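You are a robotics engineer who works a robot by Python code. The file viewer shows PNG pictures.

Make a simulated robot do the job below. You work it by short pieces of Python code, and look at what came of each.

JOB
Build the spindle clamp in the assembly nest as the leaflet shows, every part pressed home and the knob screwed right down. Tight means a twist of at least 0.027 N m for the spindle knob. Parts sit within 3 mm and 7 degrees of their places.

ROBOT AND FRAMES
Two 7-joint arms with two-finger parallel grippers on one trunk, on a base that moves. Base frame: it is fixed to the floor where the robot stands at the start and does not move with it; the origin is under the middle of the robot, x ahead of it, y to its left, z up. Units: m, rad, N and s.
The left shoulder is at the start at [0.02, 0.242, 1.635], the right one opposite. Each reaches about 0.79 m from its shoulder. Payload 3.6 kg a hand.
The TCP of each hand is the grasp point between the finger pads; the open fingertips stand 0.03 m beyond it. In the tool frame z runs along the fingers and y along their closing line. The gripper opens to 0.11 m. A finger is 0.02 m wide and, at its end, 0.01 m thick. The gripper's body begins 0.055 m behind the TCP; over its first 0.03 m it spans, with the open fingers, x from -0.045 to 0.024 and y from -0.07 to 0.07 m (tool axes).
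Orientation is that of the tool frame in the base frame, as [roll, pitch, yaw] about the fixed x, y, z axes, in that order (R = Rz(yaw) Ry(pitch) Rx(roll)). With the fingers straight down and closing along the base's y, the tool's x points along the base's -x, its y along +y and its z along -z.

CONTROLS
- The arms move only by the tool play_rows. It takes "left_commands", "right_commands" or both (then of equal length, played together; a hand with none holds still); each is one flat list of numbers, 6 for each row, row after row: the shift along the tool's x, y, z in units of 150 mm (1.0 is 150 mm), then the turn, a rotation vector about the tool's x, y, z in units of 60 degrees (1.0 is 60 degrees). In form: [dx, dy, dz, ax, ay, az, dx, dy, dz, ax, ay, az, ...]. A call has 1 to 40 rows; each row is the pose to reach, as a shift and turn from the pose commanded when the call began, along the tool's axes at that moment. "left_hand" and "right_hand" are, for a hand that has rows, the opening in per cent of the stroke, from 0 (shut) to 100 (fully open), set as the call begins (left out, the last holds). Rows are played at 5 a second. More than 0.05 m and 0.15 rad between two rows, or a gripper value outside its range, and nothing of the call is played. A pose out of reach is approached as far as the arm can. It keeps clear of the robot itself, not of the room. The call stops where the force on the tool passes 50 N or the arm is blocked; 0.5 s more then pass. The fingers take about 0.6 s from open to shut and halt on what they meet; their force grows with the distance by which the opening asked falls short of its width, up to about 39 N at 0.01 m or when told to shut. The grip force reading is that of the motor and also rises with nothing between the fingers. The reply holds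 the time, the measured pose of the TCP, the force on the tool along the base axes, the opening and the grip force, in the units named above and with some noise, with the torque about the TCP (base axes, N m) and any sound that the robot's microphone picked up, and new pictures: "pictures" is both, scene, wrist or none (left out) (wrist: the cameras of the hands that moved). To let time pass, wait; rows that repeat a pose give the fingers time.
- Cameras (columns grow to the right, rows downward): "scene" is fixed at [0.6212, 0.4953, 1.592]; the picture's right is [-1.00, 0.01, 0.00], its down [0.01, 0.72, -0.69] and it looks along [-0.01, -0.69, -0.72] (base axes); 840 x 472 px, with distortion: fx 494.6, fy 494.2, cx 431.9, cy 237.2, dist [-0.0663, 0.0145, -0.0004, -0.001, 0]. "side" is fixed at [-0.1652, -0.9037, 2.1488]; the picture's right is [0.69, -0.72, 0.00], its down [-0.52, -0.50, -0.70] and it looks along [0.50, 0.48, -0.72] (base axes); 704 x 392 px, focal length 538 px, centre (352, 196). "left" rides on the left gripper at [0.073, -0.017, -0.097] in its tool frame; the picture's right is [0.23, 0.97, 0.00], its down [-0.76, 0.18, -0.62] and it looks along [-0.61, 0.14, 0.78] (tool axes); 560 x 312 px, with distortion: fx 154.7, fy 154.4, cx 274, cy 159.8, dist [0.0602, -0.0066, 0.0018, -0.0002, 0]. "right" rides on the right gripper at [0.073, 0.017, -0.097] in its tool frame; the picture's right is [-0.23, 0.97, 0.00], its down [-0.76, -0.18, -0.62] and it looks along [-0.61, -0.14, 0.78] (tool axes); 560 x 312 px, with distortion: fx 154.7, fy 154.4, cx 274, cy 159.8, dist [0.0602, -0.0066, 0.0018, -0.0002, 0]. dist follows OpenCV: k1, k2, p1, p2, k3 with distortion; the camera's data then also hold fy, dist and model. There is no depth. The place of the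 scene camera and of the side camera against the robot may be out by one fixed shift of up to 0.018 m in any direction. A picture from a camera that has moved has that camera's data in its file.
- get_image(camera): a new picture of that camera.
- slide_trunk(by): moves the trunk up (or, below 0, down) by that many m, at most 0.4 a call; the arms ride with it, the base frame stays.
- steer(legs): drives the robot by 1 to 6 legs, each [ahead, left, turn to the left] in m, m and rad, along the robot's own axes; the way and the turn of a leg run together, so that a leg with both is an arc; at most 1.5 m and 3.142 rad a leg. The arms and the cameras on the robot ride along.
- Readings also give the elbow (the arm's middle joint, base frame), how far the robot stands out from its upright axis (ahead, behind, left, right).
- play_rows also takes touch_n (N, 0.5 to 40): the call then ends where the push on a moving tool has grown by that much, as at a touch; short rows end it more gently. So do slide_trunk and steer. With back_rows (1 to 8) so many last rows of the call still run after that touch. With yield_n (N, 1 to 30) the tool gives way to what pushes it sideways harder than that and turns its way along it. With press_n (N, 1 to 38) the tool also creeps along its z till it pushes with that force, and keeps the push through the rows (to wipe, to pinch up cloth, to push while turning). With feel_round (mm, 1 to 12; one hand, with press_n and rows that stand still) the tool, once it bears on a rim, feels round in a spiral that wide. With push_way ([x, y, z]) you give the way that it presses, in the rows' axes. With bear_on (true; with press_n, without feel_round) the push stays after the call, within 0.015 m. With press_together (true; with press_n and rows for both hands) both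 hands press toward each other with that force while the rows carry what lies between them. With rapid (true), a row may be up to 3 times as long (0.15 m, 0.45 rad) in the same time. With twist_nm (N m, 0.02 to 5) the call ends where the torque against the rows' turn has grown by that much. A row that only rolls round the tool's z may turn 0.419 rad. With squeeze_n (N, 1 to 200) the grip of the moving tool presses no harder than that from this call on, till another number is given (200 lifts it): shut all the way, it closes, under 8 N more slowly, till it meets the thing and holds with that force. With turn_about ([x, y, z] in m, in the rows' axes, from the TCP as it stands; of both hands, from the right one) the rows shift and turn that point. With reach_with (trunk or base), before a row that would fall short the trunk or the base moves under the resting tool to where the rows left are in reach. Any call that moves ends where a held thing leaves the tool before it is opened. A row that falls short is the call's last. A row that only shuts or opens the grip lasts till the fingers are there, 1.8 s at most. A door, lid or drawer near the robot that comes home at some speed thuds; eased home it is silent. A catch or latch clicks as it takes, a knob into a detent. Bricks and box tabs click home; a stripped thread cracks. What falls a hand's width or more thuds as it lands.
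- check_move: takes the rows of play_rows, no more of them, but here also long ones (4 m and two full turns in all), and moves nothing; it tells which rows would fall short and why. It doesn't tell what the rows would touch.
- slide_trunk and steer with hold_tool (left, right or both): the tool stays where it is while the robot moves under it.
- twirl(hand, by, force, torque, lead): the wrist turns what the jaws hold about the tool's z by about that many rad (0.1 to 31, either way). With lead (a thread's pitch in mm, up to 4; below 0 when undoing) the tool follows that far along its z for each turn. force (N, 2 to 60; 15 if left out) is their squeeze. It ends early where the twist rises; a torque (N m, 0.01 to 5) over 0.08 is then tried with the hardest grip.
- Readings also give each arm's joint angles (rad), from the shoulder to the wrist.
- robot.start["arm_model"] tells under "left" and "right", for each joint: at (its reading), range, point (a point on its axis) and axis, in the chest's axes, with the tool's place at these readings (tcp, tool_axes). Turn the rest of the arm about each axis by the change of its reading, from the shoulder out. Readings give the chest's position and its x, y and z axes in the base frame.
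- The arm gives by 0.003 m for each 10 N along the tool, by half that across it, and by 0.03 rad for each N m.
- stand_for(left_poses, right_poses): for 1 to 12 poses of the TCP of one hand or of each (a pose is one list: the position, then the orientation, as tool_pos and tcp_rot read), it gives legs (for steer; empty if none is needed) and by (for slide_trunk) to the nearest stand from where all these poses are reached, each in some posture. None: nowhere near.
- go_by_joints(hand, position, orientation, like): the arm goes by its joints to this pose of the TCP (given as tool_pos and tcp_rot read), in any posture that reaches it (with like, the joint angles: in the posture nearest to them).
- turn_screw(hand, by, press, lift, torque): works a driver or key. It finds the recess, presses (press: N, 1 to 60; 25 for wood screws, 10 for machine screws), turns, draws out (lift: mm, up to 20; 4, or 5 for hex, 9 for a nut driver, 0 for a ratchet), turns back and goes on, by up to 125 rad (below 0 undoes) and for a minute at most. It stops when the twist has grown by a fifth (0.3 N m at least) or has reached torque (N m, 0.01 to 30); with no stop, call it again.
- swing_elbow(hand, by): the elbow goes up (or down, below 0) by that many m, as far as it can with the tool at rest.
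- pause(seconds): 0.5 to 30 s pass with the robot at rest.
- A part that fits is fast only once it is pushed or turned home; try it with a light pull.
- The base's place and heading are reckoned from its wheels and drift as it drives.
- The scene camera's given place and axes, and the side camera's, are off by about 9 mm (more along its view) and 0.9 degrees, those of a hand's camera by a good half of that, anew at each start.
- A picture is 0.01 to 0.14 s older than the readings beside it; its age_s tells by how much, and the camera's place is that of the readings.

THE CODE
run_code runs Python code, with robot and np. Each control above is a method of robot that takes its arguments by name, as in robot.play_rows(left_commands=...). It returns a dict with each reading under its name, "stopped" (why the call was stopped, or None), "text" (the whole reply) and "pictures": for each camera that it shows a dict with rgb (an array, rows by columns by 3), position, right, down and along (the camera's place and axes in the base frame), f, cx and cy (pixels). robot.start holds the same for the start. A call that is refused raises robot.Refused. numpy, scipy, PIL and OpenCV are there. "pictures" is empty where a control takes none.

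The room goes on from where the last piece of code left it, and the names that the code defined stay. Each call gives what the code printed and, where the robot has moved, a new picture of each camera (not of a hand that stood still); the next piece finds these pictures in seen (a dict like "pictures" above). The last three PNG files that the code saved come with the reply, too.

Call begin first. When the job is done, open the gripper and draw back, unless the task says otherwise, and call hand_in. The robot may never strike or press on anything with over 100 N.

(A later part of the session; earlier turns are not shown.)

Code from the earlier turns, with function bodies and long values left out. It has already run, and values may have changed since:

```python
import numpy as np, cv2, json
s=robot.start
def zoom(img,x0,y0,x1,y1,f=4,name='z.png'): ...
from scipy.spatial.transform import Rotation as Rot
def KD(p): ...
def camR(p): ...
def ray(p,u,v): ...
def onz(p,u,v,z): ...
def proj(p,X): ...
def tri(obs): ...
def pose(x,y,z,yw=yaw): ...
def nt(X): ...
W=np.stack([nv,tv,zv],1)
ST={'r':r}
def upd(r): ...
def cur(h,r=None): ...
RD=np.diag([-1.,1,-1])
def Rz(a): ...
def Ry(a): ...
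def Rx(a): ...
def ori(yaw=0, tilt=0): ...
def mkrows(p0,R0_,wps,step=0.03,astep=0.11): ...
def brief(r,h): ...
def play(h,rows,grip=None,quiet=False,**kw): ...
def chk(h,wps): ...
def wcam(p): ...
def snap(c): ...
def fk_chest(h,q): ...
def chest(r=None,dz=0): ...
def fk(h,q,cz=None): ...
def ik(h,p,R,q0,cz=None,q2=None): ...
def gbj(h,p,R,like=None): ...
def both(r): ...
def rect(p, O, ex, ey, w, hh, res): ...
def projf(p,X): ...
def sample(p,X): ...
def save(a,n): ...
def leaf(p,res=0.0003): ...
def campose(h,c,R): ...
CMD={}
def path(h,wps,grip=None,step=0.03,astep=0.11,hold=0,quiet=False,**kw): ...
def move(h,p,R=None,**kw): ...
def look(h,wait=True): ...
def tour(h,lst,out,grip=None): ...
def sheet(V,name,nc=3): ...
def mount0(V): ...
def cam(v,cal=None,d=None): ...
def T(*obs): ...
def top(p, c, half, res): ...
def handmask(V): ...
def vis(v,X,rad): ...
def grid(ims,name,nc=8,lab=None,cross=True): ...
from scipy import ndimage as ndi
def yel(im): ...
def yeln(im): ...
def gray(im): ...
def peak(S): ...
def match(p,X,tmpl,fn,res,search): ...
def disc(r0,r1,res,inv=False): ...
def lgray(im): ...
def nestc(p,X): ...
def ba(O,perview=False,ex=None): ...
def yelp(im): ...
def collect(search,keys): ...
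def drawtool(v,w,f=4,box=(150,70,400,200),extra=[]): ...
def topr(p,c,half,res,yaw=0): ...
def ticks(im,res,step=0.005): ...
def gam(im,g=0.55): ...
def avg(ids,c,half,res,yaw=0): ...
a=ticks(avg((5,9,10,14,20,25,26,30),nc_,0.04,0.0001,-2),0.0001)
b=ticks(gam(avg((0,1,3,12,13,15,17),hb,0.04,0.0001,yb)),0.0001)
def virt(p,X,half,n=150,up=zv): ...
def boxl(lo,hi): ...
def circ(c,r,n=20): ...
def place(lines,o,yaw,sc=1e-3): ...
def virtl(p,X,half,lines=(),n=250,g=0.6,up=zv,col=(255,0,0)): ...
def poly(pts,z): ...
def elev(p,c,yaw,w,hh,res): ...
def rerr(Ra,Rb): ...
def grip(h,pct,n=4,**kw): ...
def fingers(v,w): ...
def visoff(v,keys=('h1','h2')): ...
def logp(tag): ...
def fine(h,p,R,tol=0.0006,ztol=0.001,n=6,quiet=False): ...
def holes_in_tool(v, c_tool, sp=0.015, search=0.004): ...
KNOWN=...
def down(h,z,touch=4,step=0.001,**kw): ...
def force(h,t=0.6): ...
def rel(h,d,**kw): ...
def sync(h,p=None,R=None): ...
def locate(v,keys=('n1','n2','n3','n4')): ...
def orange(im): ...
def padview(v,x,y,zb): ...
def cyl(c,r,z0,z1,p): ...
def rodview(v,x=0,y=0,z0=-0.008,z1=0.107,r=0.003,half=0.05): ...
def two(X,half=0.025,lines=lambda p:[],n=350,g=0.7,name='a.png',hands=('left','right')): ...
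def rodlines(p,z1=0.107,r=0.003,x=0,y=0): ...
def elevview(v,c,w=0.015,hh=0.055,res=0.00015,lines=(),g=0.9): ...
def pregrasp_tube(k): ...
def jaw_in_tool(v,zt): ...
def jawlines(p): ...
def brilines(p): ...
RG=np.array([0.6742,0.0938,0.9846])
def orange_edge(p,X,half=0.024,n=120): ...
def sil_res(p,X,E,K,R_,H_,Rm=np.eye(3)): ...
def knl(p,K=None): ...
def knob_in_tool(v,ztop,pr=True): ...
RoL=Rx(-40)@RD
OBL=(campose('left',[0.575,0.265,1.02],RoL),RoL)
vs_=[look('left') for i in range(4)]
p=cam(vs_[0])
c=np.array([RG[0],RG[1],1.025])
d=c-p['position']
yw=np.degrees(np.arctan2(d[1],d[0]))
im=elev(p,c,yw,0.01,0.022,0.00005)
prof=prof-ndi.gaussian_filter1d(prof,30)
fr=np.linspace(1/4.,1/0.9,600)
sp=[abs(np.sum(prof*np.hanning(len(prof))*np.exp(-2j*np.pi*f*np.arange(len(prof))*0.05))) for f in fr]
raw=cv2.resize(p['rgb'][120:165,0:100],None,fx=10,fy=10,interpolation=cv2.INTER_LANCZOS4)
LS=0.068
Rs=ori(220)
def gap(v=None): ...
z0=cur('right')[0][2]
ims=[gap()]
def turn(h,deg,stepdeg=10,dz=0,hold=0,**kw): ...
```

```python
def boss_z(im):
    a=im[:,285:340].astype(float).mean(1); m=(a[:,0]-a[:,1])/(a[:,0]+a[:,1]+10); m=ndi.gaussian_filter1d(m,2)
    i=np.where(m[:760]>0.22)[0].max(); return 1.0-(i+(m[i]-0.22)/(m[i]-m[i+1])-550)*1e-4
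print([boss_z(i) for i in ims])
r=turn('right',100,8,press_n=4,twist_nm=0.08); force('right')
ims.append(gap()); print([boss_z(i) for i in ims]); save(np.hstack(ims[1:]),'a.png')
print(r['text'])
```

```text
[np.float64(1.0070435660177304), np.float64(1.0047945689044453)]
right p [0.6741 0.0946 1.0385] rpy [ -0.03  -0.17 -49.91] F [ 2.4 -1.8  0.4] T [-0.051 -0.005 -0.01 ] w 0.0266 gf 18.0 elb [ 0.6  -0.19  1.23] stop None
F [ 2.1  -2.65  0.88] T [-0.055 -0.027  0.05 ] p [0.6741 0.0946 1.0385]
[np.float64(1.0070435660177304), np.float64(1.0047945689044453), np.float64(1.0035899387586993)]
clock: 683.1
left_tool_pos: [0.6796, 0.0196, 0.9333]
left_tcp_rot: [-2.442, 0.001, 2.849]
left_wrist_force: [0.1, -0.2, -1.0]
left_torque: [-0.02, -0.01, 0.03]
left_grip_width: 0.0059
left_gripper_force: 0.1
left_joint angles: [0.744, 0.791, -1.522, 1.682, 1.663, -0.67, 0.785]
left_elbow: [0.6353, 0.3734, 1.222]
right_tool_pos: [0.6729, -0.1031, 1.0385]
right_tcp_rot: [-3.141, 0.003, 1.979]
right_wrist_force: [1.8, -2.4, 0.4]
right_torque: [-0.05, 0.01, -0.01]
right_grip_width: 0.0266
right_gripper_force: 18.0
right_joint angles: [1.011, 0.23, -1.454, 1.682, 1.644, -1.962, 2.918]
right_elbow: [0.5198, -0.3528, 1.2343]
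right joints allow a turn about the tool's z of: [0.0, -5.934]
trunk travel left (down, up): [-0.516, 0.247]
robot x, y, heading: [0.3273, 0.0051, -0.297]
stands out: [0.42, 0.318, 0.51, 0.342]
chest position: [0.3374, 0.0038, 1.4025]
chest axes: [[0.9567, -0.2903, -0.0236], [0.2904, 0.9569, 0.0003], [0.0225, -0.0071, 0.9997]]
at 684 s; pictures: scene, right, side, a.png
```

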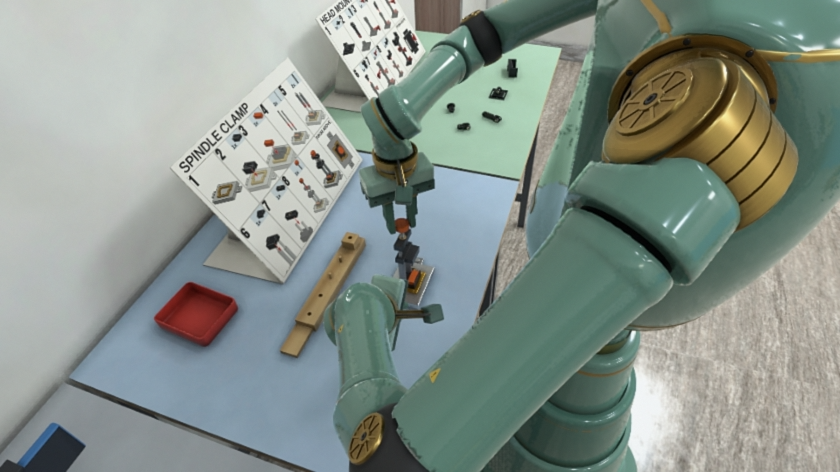

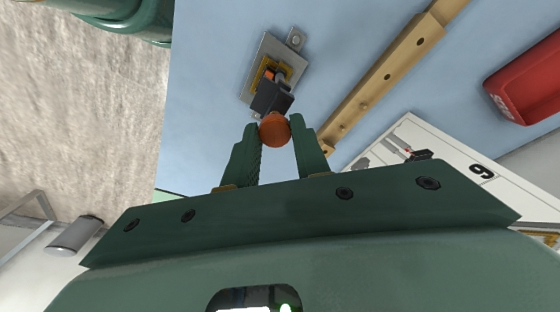

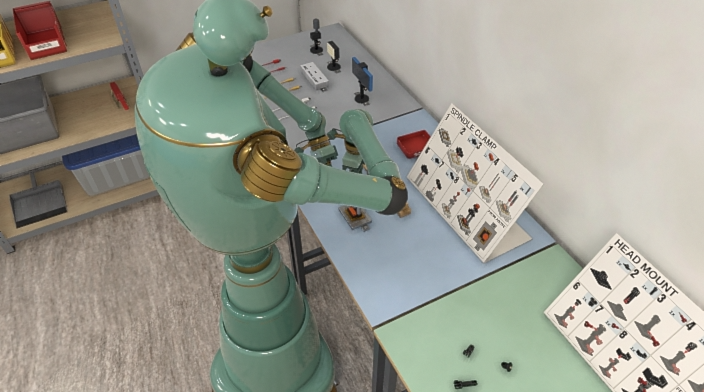

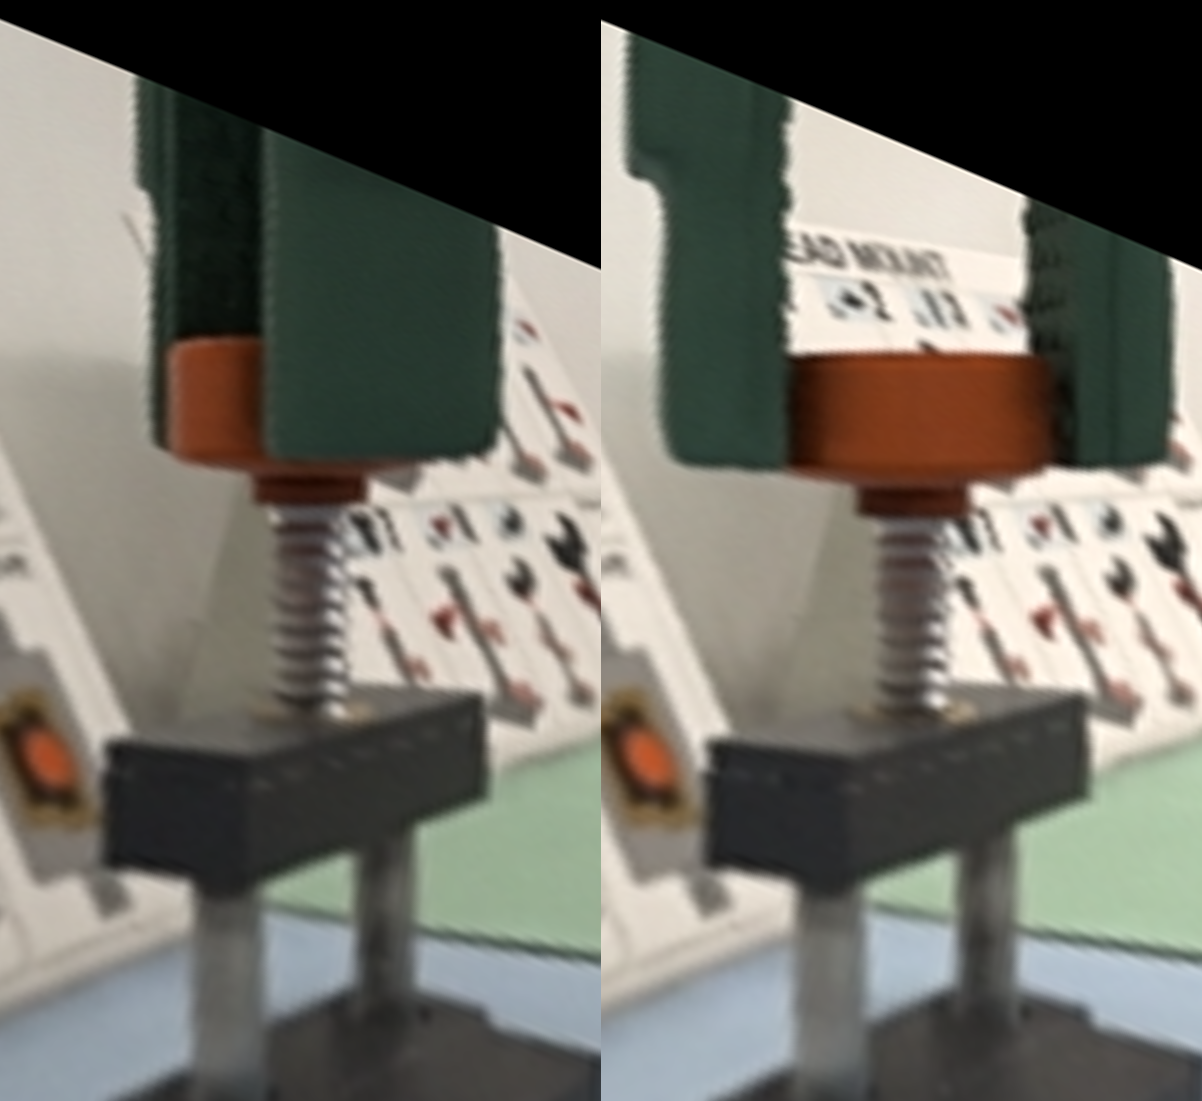

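```python
zc=cur('right')[0][2]
grip('right',35,n=3,quiet=True)
Pc=CMD['right'][0]+[0.0003,-0.0004,0.0005]
move('right',Pc,ori(150),astep=0.14)
print(boss_z(gap()))
r=upd(robot.twirl(hand='right',by=12.5,force=10,torque=0.05,lead=4)); CMD['right']=cur('right'); brief(r,'right')
im=gap(); print(boss_z(im)); save(im,'a.png')
```

```text
right p [0.6783 0.0945 1.0389] rpy [ -0.72   0.17 -80.56] F [-0.2 -0.1  0. ] T [-0.004 -0.022  0.03 ] w 0.0384 gf 0.0 elb [ 0.64 -0.06  1.47] stop None
    ['right hand out of reach, approached as far as the arm can: row 5 (row 5: joint 3, 7 at its end (1 is at the shoulder); short by 0.002 m and 0.157 rad)']
1.003555888454172
right p [0.6736 0.0936 1.0299] rpy [  1.29  -0.23 102.51] F [-0.1  0.5  0.6] T [ 0.016  0.015 -0.02 ] w 0.0419 gf 0.1 elb [ 0.65 -0.17  1.34] stop None
    ['fingers rolled: 12.497', 'strokes: 6']
0.9944324429983383
at 742 s; pictures: scene, right, side, a.png
```

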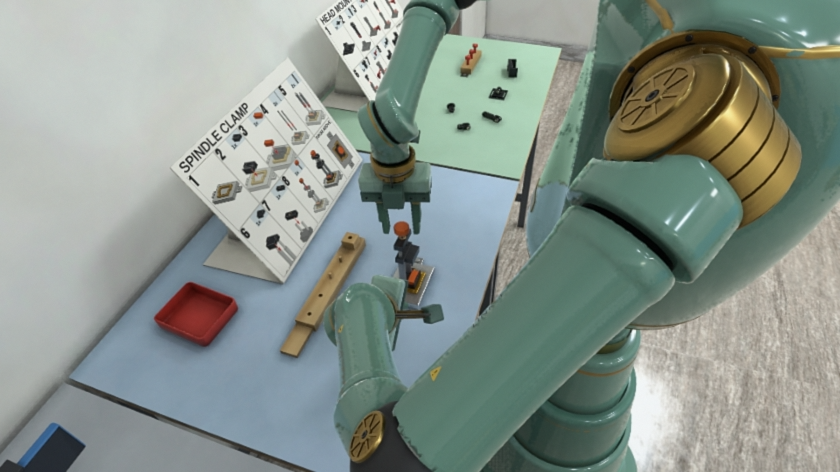

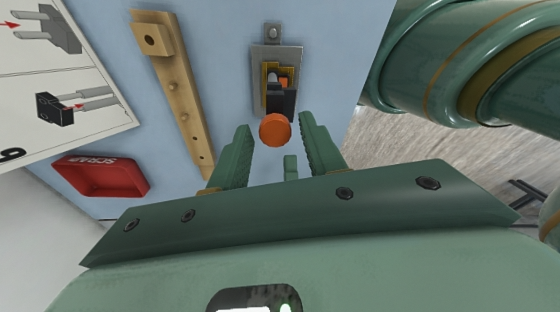

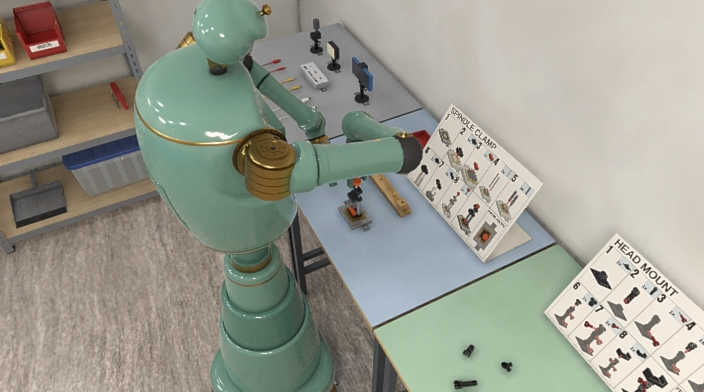

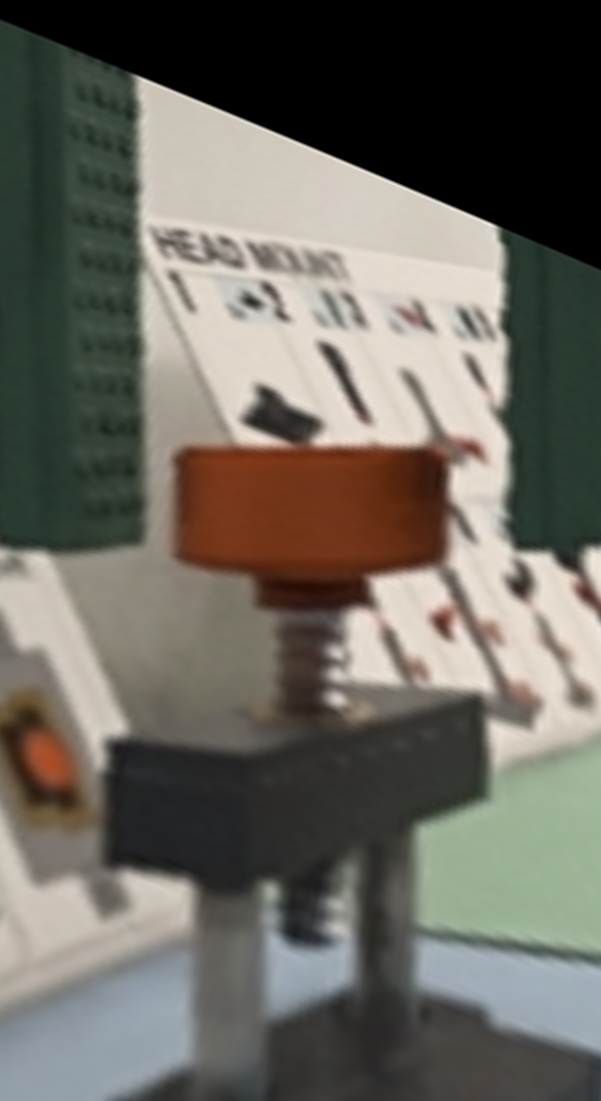

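```python
def recentre(yaw,ktop,n=6):
    Pk=np.array([RG[0],RG[1],ktop+0.0195]); R_=ori(yaw)
    p0,R0_=cur('right')
    move('right',Pk,R_,quiet=True,hold=1,step=0.005)
    for i in range(n):
        v=look('right'); tp,tR=v['tool']; kx=knob_in_tool(v,tp[2]-ktop); a=rerr(R_,tR)
        if abs(kx[0])<0.0005 and abs(kx[1])<0.0005 and abs(tp[2]-Pk[2])<0.0012 and np.abs(a[:2]).max()<0.35: break
        d=tR@np.r_[kx,0]
        move('right',CMD['right'][0]+0.6*d+[0,0,0.6*(Pk[2]-tp[2])],Rot.from_rotvec(np.radians(a*0.6)).as_matrix()@CMD['right'][1],quiet=True,hold=1)
    brief(ST['r'],'right')
ktop=boss_z(im)+0.0165; print(ktop)
recentre(102.5,ktop)
r=upd(robot.twirl(hand='right',by=12.0,force=10,torque=0.05,lead=4)); CMD['right']=cur('right'); brief(r,'right')
im=gap(); print(boss_z(im)); save(im,'a.png')
```

```text
1.0109324429983384
knob in tool mm [ 1.8675  1.7605 -0.6556] rms 0.32072852510477146 z 1.0306
knob in tool mm [-0.2764  0.4435 -0.681 ] rms 0.2514046684321761 z 1.0312
right p [0.6752 0.0927 1.0312] rpy [  0.09  -0.06 102.33] F [ 0.4 -0.6  0. ] T [ 0.001  0.032 -0.03 ] w 0.0419 gf 0.0 elb [ 0.64 -0.17  1.34] stop None
right p [0.6749 0.0936 1.0231] rpy [ -0.66  -0.74 -45.79] F [-0.8 -0.   0.7] T [ 0.01   0.003 -0.03 ] w 0.0417 gf 0.1 elb [ 0.65 -0.16  1.35] stop None
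    ['fingers rolled: 12.008', 'strokes: 5']
0.9852713789352859
at 782 s; pictures: scene, right, side, a.png
```

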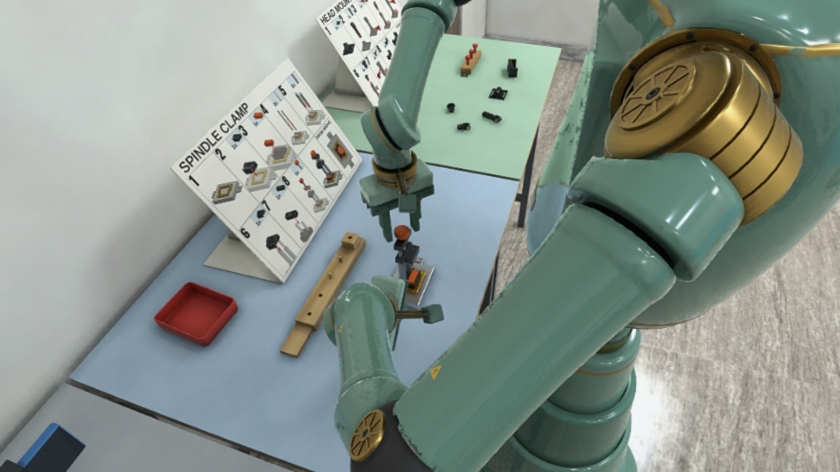

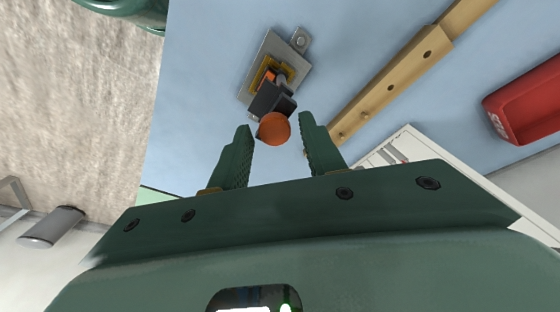

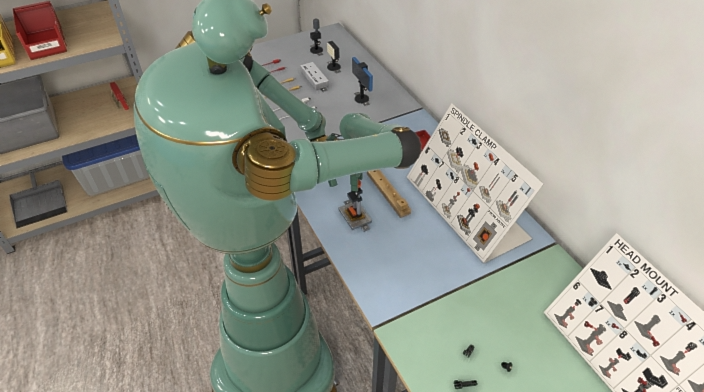

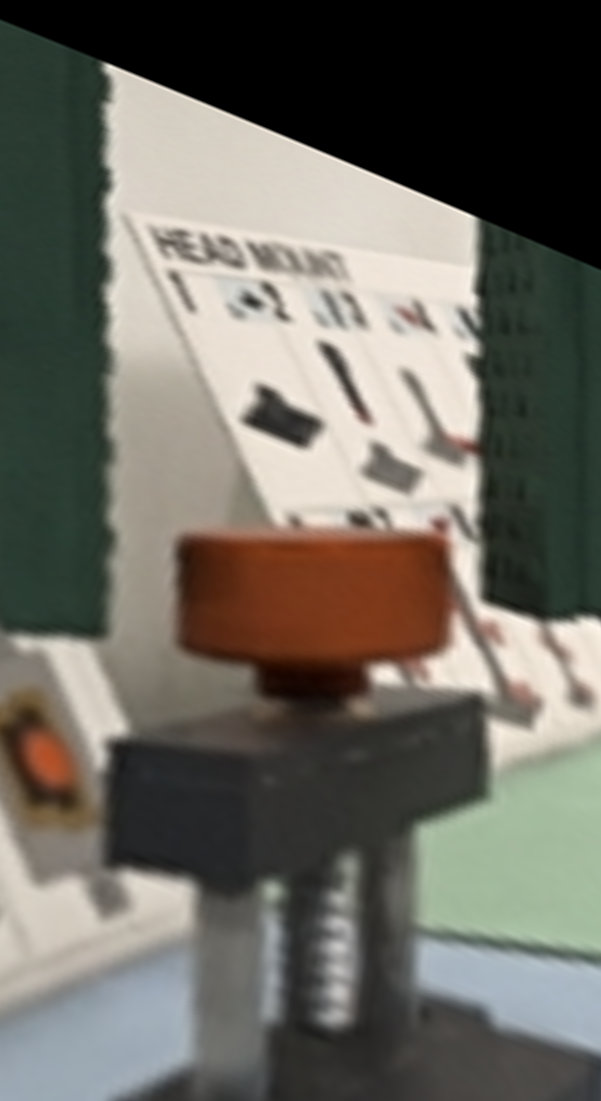

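```python
r=turn('right',-200,14,quiet=True)
ktop=boss_z(im)+0.017
recentre(154,ktop)
def mt(n=10):
    T_=[];F_=[]
    for i in range(n):
        r=upd(robot.pause(seconds=0.5)); T_.append(r['right_torque'][2]); F_.append(W.T@np.array(r['right_mean force']))
    return np.mean(T_),np.std(T_)/np.sqrt(n),np.mean(F_,0)
print('free',mt())
r=grip('right',0,n=10,squeeze_n=5); print('gripped',mt())
LEAD=0.0046
def tstep(deg,stepdeg=3,**kw):
    p,R_=CMD['right']; n=int(np.ceil(abs(deg)/stepdeg)); dz=LEAD*deg/360
    rows=[np.array([0,0,dz*(i+1)/n/0.15,0,0,deg*(i+1)/n/60.]) for i in range(n)]
    r=play('right',rows,quiet=True,**kw)
    CMD['right']=cur('right') if r['stopped'] else (p+R_@[0,0,dz],R_@Rz(deg))
    ex=[l for l in r['text'].split('\n') if l.split(':')[0] not in KNOWN]
    t=mt(); bz=boss_z(gap()); yw=Rot.from_matrix(cur('right')[1]@RD.T).as_euler('xyz',degrees=True)[2]
    print('yaw',round(yw,1),'Tz',round(t[0],3),'+-',round(t[1],3),'F',np.round(t[2],1),'boss',round(bz,5),'gf',ST['r']['right_gripper_force'],ex)
    return r,t
for d in (60,40,30):
    r,t=tstep(d,twist_nm=0.05)
    if r['stopped'] or t[0]>0.04: break
save(gap(),'a.png')
```

```text
knob in tool mm [ 2.2617 -0.1396 -0.554 ] rms 0.4280892318186749 z 1.022
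knob in tool mm [-0.0464  0.0636 -0.544 ] rms 0.4601255697654436 z 1.0221
right p [0.6759 0.0933 1.0221] rpy [  0.03   0.17 153.73] F [ 0.3 -0.  -0.1] T [ 0.022 -0.004 -0.03 ] w 0.0417 gf 0.0 elb [ 0.63 -0.18  1.31] stop None
free (np.float64(-0.0010000000000000005), np.float64(0.006549809157525127), array([ 0.0084, -0.0977,  0.011 ]))
right p [0.6758 0.0932 1.0218] rpy [  0.26   0.06 153.56] F [-0.4  0.2 -0.3] T [-0.061  0.065  0.03 ] w 0.0266 gf 7.3 elb [ 0.64 -0.18  1.3 ] stop None
   err mm [ 0.4 -0.   0.2]
gripped (np.float64(-3.4694469519536144e-19), np.float64(0.00565685424949238), array([-1.3906, -0.5258, -0.017 ]))
yaw 93.9 Tz 0.003 +- 0.005 F [-4. -1. -0.] boss 0.98442 gf 7.0 []
yaw 53.9 Tz 0.026 +- 0.005 F [-5.9  0.4 -0. ] boss 0.98371 gf 6.7 []
yaw 27.2 Tz -0.017 +- 0.009 F [-1.2 -0.1  1.1] boss 0.98279 gf 6.5 ['stopped in row 10 (right hand): the torque grew by the amount asked; the commanded pose is now the measured one']
at 830 s; pictures: scene, right, side, a.png
```

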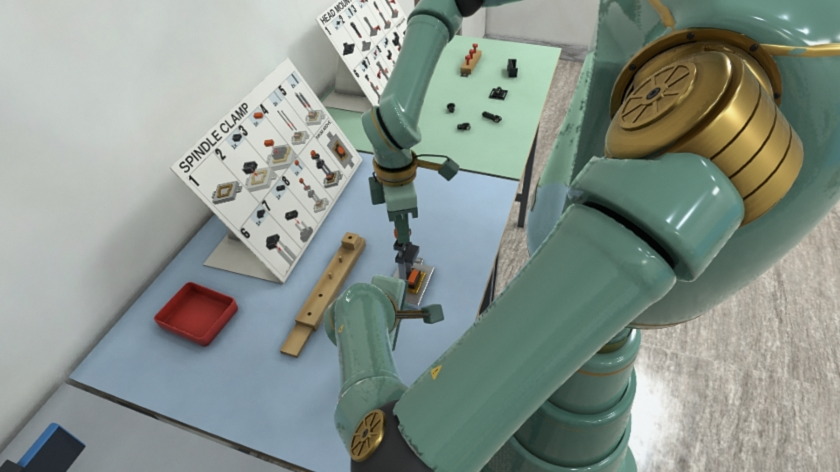

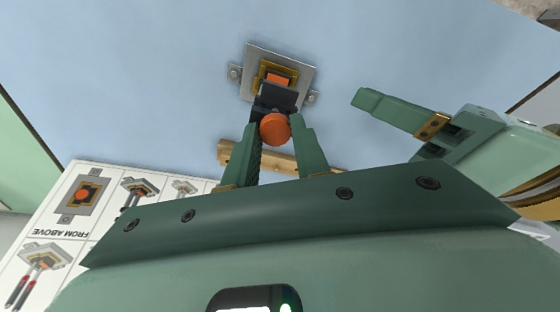

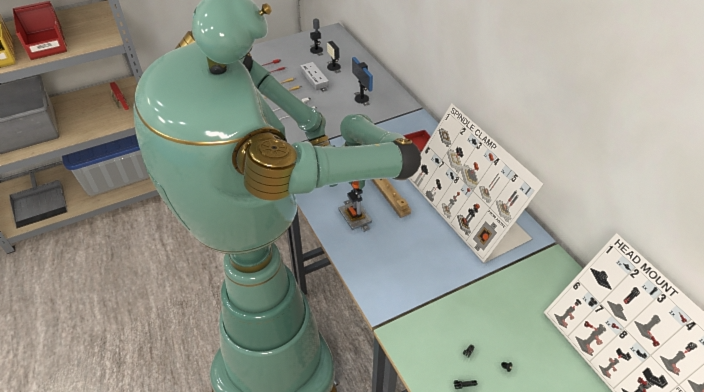

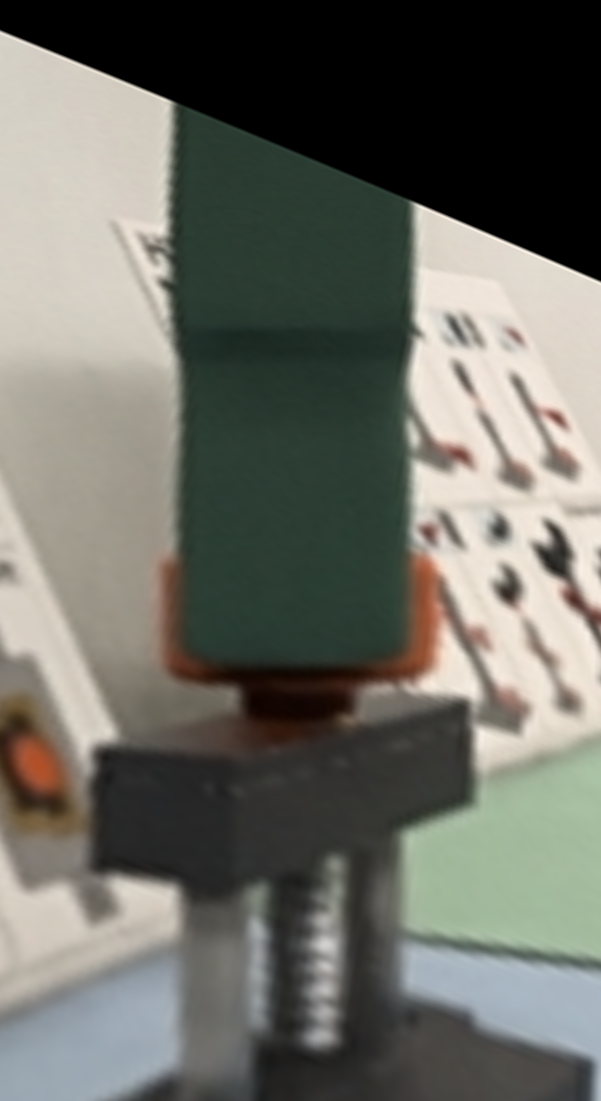

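```python
for i in range(10):
    r,t=tstep(5,stepdeg=1.7)
    if r['stopped'] or t[0]>0.045 or 'heard' in r['text']: break
save(gap(),'a.png')
```

```text
yaw 22.3 Tz 0.055 +- 0.006 F [-0.7 -0.3  3.5] boss 0.98213 gf 6.6 []
at 837 s; pictures: scene, right, side, a.png
```

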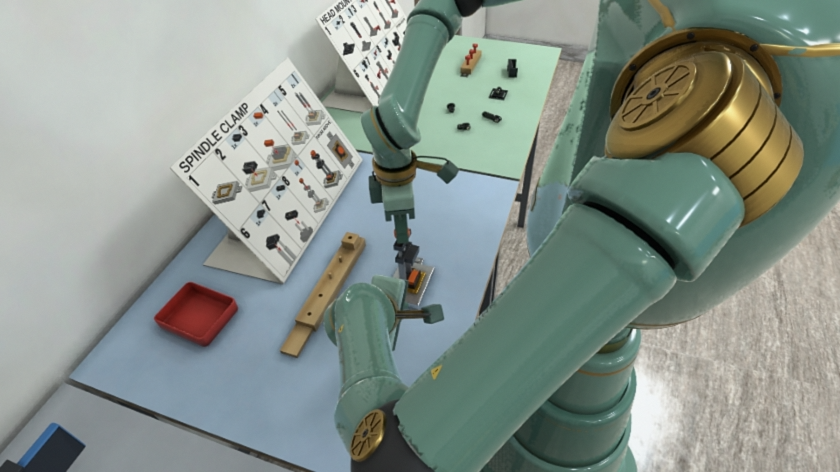

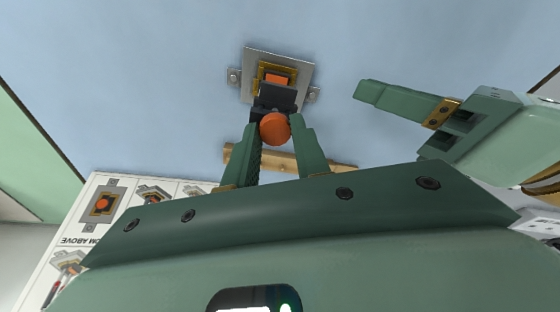

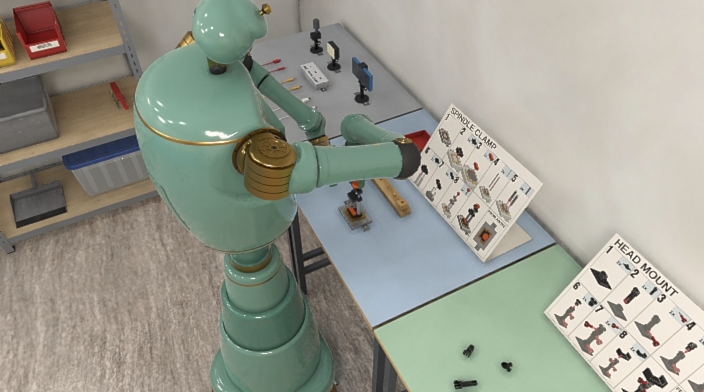

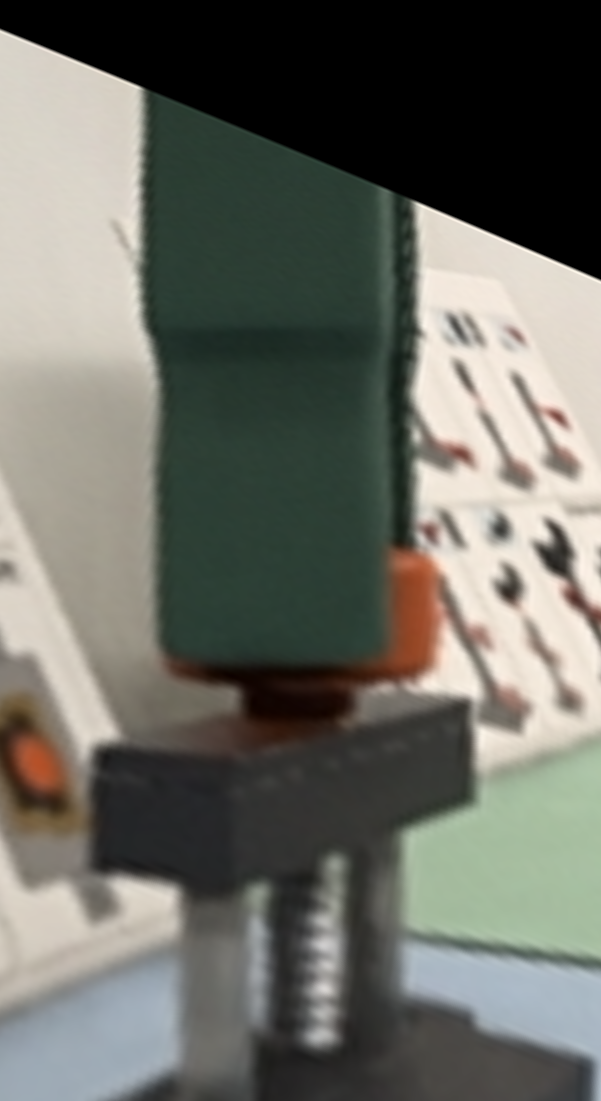

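```python
print('held',mt(24))
r=grip('right',40,n=4,squeeze_n=200); print('open',mt(12))
r=rel('right',[0,0,0.05],step=0.01,touch_n=6)
move('right',[0.66,-0.10,1.08],ori(10),quiet=True)
Ro3=Rx(50)@RD
move('right',campose('right',[0.575,-0.075,0.995],Ro3),Ro3)
def avgview(h,n=5):
    vs_=[look(h) for i in range(n)]; p=cam(vs_[0]); p['rgb']=np.mean([a['rgb'] for a in vs_],0).astype(np.float32); return p
pl,pr_=avgview('left'),avgview('right')
def elv(p,c,w,hh,res):
    d=np.array(c)-p['position']; return elev(p,c,np.degrees(np.arctan2(d[1],d[0])),w,hh,res)
save(np.hstack([gam(elv(p,[RG[0],RG[1],0.972],0.035,0.04,0.0001),0.6) for p in (pl,pr_)]),'a.png')
save(np.hstack([gam(elv(p,[RG[0]-0.005,RG[1],0.925],0.05,0.09,0.0002),0.7) for p in (pl,pr_)]),'b.png')
```

```text
held (np.float64(0.03208333333333333), np.float64(0.0039077543399606745), array([-0.789 , -0.3137,  3.3596]))
right p [0.6751 0.0918 1.0204] rpy [ 0.15  0.4  22.23] F [ 0.4 -0.1  0. ] T [-0.017 -0.047  0.02 ] w 0.0437 gf 0.1 elb [ 0.64 -0.17  1.33] stop None
   err mm [-0.4 -1.7 -0.7]
open (np.float64(0.0075), np.float64(0.005286907308520633), array([ 0.0344, -0.0306,  0.1375]))
right p [0.6751 0.0919 1.0708] rpy [ 0.09  0.34 22.23] F [-0.5  0.8  0.7] T [ 0.003 -0.01  -0.03 ] w 0.0437 gf 0.1 elb [ 0.65 -0.18  1.36] stop None
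   err mm [-0.5 -1.6 -0.3]
right p [ 0.6464 -0.0112  0.9171] rpy [50.17 -0.17  0.16] F [-0.3 -0.5 -1.2] T [ 0.015 -0.016 -0.02 ] w 0.0437 gf 0.0 elb [ 0.5  -0.33  1.21] stop None
   err mm [-1.6  0.4 -2.5]
at 869 s; pictures: scene, right, side, a.png, b.png
```

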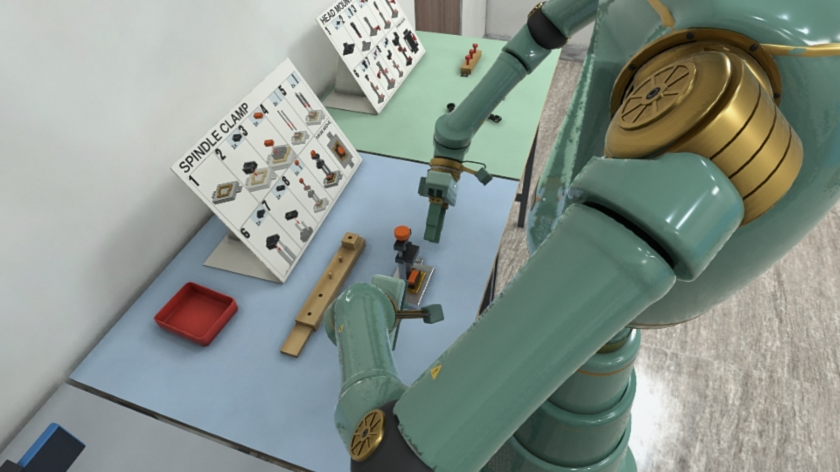

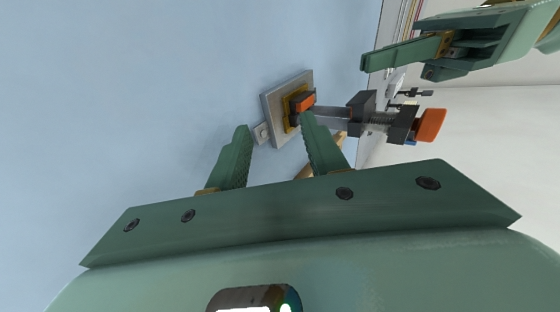

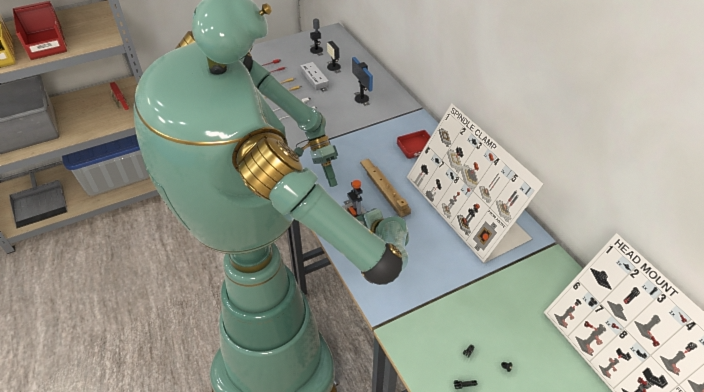

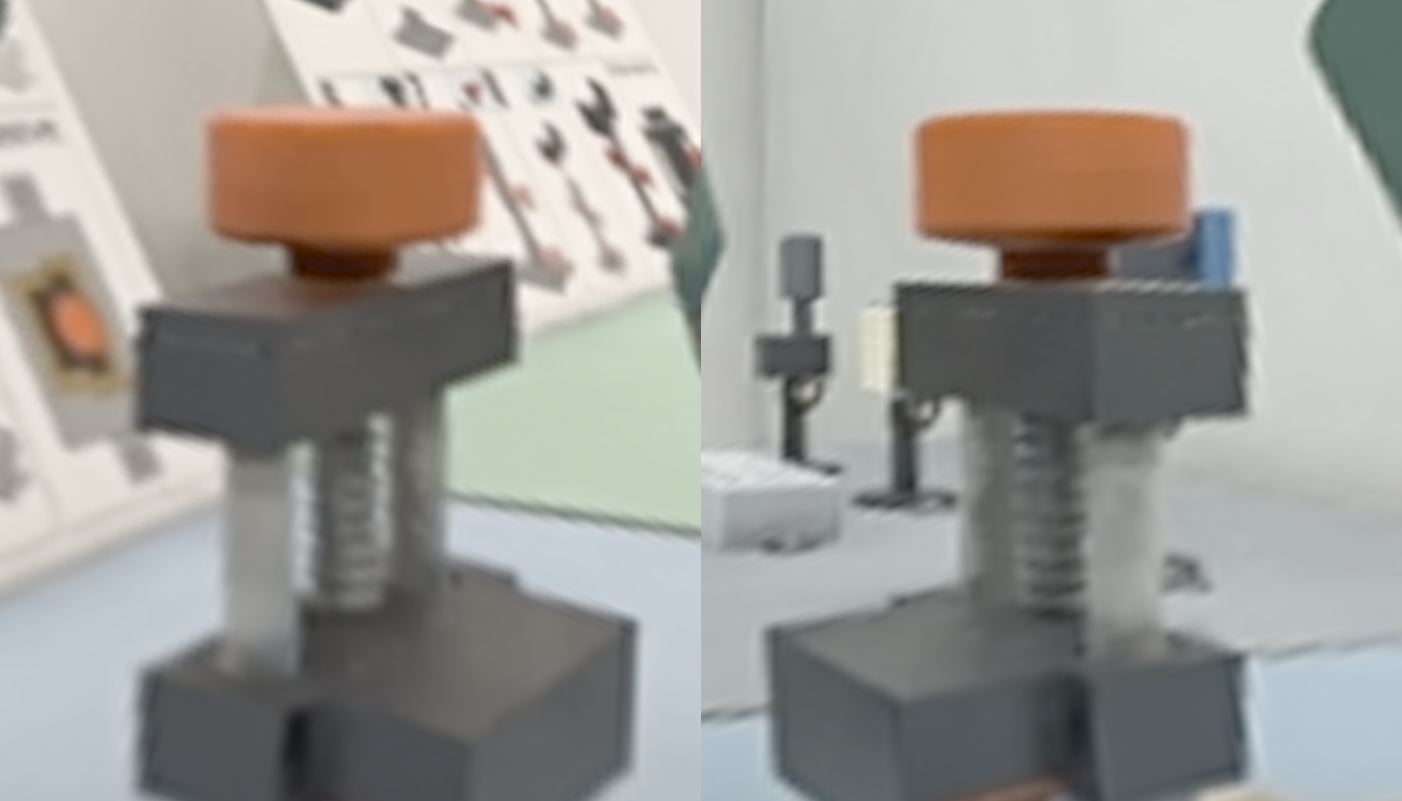

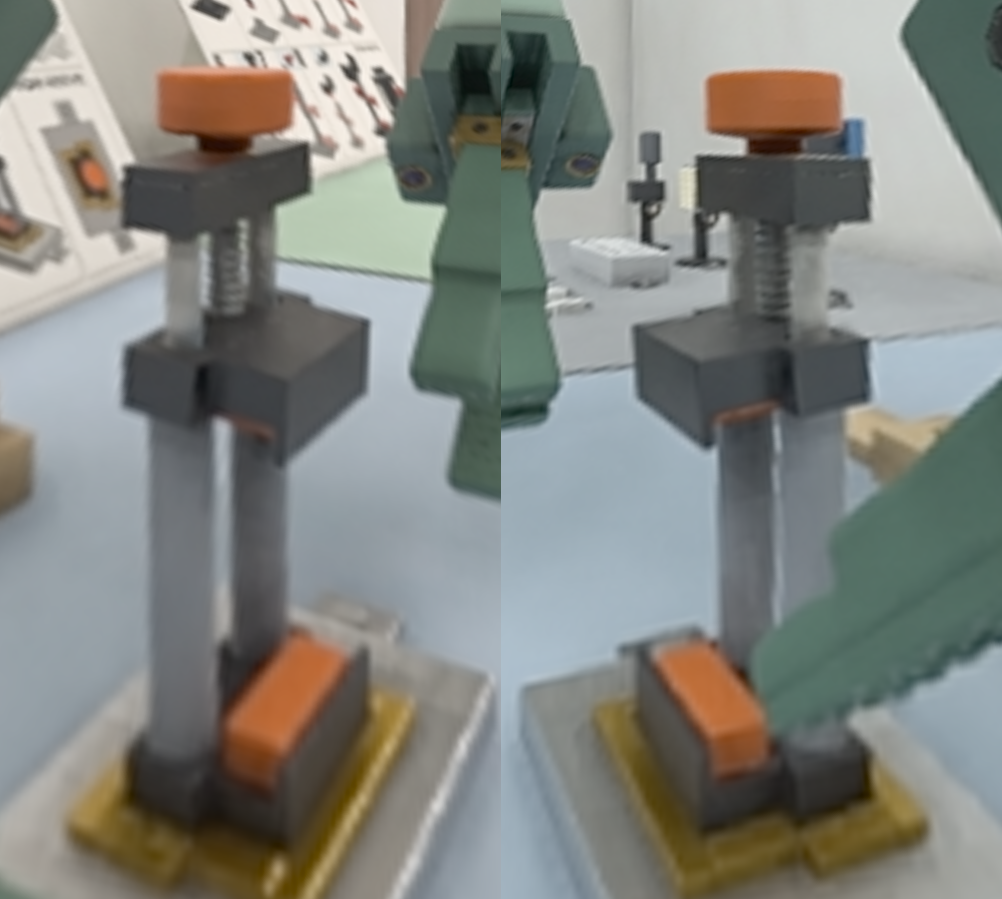

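```python
path('right',[(np.array([0.65,-0.07,0.96]),Rx(35)@RD),(np.array([0.66,-0.08,1.07]),ori(10))],quiet=True)
move('right',[RG[0]+0.0008,RG[1]-0.0004,1.07],ori(90),quiet=True)
sync('right',[RG[0]+0.0008,RG[1]-0.0004,1.05],ori(90))
ktop=1.0008
recentre(90,ktop)
print('free',mt(16))
r=grip('right',0,n=9,squeeze_n=9); print('gripped',mt(10))
LEAD=0
v_before=look('right')
for i in range(8):
    r,t=tstep(2,stepdeg=0.7)
    if r['stopped'] or t[0]>0.055 or 'heard' in r['text']: break
print(mt(20))
```

```text
knob in tool mm [ 1.9863  0.5215 -0.3973] rms 0.3111234529555532 z 1.0206
knob in tool mm [ 0.0054 -0.7999 -0.4667] rms 0.32745595242969583 z 1.0201
knob in tool mm [ 0.8109  0.2932 -0.5889] rms 0.3561904985864284 z 1.0193
knob in tool mm [ 0.5037  0.1604 -0.5793] rms 0.36681663438088363 z 1.0198
knob in tool mm [ 0.5515 -0.4002 -0.6121] rms 0.3641324194010066 z 1.0201
knob in tool mm [ 0.5698 -0.1449 -0.6133] rms 0.33650737657288377 z 1.0198
right p [0.6734 0.0905 1.0211] rpy [-0.38 -0.23 90.36] F [-0.8  0.3 -0.2] T [ 0.025 -0.013  0.   ] w 0.0437 gf 0.0 elb [ 0.64 -0.18  1.32] stop None
free (np.float64(0.003125), np.float64(0.0040232478717449165), array([ 0.0009, -0.1074,  0.0231]))
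right p [0.6742 0.0903 1.0195] rpy [-0.03  0.06 90.19] F [ 2.8  0.4 -1. ] T [ 0.014 -0.048 -0.03 ] w 0.0265 gf 10.9 elb [ 0.64 -0.18  1.32] stop None
   err mm [-0.2 -0.8 -2.1]
gripped (np.float64(0.001), np.float64(0.003301514803843835), array([ 1.4317,  0.5558, -0.014 ]))
yaw 88.5 Tz 0.082 +- 0.007 F [-1.5 -0.3 -0. ] boss 0.98416 gf 11.1 []
(np.float64(0.09100000000000001), np.float64(0.004577116996538322), array([-1.7677, -0.4311, -0.141 ]))
at 917 s; pictures: scene, right, side
```

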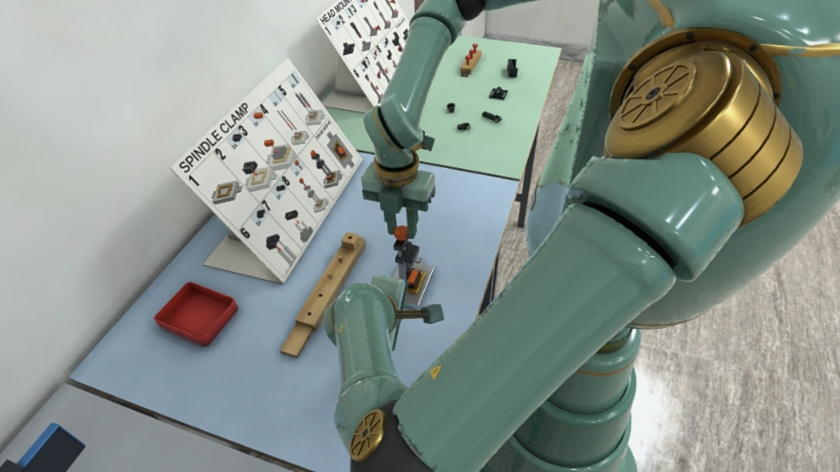

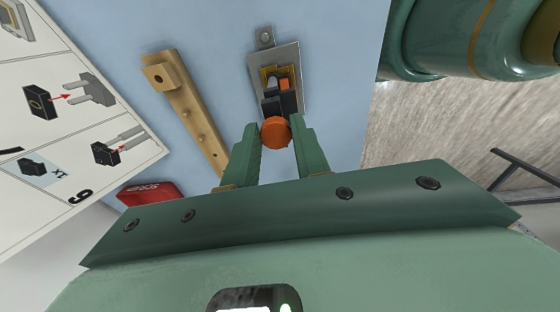

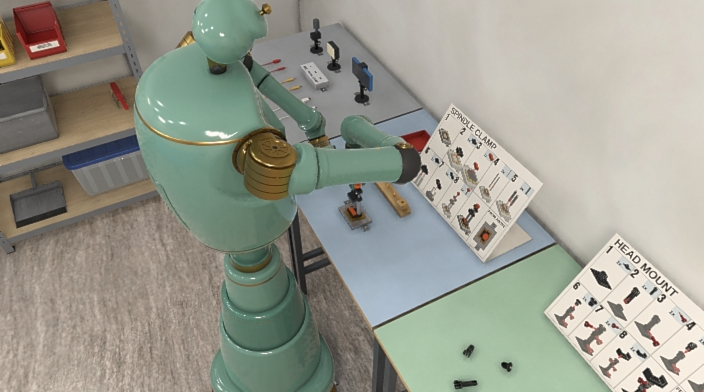

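```python
r=grip('right',45,n=4,squeeze_n=200)
r=rel('right',[0,0,0.06],step=0.01,touch_n=6)
pl=avgview('left')
move('right',[0.68,0.085,1.09],ori(88),grip=100,quiet=True); pt_=avgview('right')
save(np.hstack([gam(elv(pl,[RG[0]-0.005,RG[1],0.925],0.05,0.09,0.0002),0.7),gam(virt(pt_,[RG[0]-0.005,RG[1],0.93],0.07,450),0.7)]),'a.png')
move('right',[0.64,-0.17,1.10],ori(20))
path('left',[(OBL[0]+[0,0.07,0.04],RoL),(np.array([0.64,0.38,1.09]),ori(0))])
grip('left',100,n=3)
a=snap('scene')['rgb']; b=s['pictures']['scene']['rgb']
save(cv2.resize(np.hstack([b[40:440,140:540],a[40:440,140:540]]),None,fx=2,fy=2,interpolation=cv2.INTER_CUBIC),'b.png')
```

```text
right p [0.6761 0.092  1.0213] rpy [-0.21 -0.11 88.47] F [ 0.3 -0.1  0.1] T [-0.015  0.016  0.   ] w 0.0494 gf 0.1 elb [ 0.64 -0.18  1.32] stop None
   err mm [ 1.7  0.8 -0.3]
right p [0.6739 0.0907 1.0819] rpy [-0.32 -0.11 88.47] F [-0.2 -0.3  0.1] T [ 0.029  0.009 -0.01 ] w 0.0494 gf 0.1 elb [ 0.65 -0.19  1.36] stop None
   err mm [-0.5 -0.5  0.3]
Traceback (most recent call last):
  File "code87", line 6, in <module>
    save(np.hstack([gam(elv(pl,[RG[0]-0.005,RG[1],0.925],0.05,0.09,0.0002),0.7),gam(virt(pt_,[RG[0]-0.005,RG[1],0.93],0.07,450),0.7)]),'a.png')
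         ~~~~~~~~~^^^^^^^^^^^^^^^^^^^^^^^^^^^^^^^^^^^^^^^^^^^^^^^^^^^^^^^^^^^^^^^^^^^^^^^^^^^^^^^^^^^^^^^^^^^^^^^^^^^^^^^^^^^^^^^^^^^^
ValueError: all the input array dimensions except for the concatenation axis must match exactly, but along dimension 0, the array at index 0 has size 899 and the array at index 1 has size 901
at 927 s; pictures: scene, right, side
```

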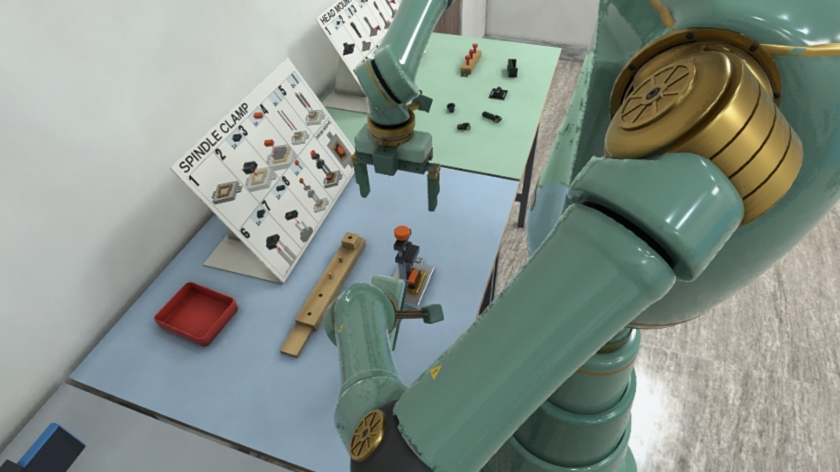

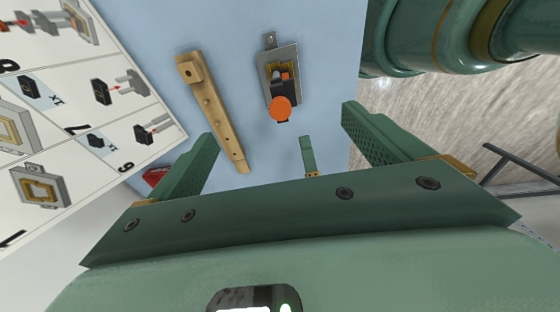

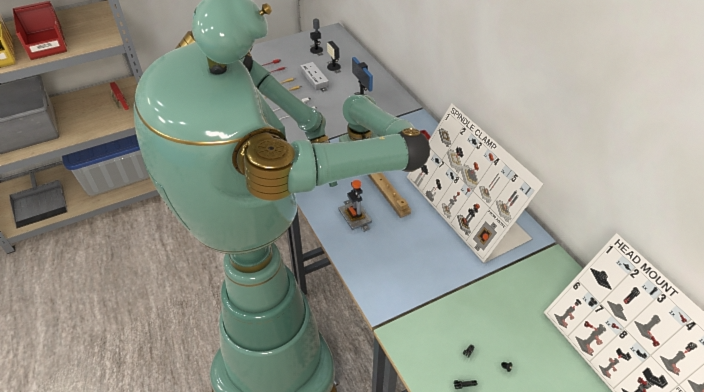

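```python
save(np.hstack([gam(elv(pl,[RG[0]-0.005,RG[1],0.925],0.05,0.09,0.0002),0.7),gam(virt(pt_,[RG[0]-0.005,RG[1],0.93],0.07,449),0.7)]),'a.png')
move('right',[0.66,-0.17,1.10],ori(20))
path('left',[(OBL[0]+[0,0.07,0.04],RoL),(np.array([0.66,0.38,1.09]),ori(0))])
grip('left',100,n=3)
a=snap('scene')['rgb']; b=s['pictures']['scene']['rgb']
save(cv2.resize(np.hstack([b[40:440,140:540],a[40:440,140:540]]),None,fx=2,fy=2,interpolation=cv2.INTER_CUBIC),'b.png')
```

```text
right p [ 0.6615 -0.1676  1.0975] rpy [ 0.03  0.   20.23] F [0.8 1.1 0.1] T [ 0.    0.   -0.01] w 0.11 gf 0.0 elb [ 0.52 -0.4   1.39] stop None
   err mm [ 1.5  2.4 -2.5]
left p [0.659  0.3755 1.0892] rpy [-0.15 -0.46 -0.06] F [-0.5 -0.   0.2] T [ 0.014  0.057 -0.03 ] w 0.0059 gf 0.0 elb [0.5  0.61 1.35] stop None
   err mm [-1.  -4.5 -0.8]
left p [0.6586 0.3756 1.089 ] rpy [ 0.03 -0.29 -0.12] F [ 0.3 -0.4  0.3] T [-0.025  0.013  0.03 ] w 0.1099 gf 0.0 elb [0.5  0.61 1.35] stop None
   err mm [-1.4 -4.4 -1. ]
at 934 s; pictures: scene, right, left, side, a.png, b.png
```

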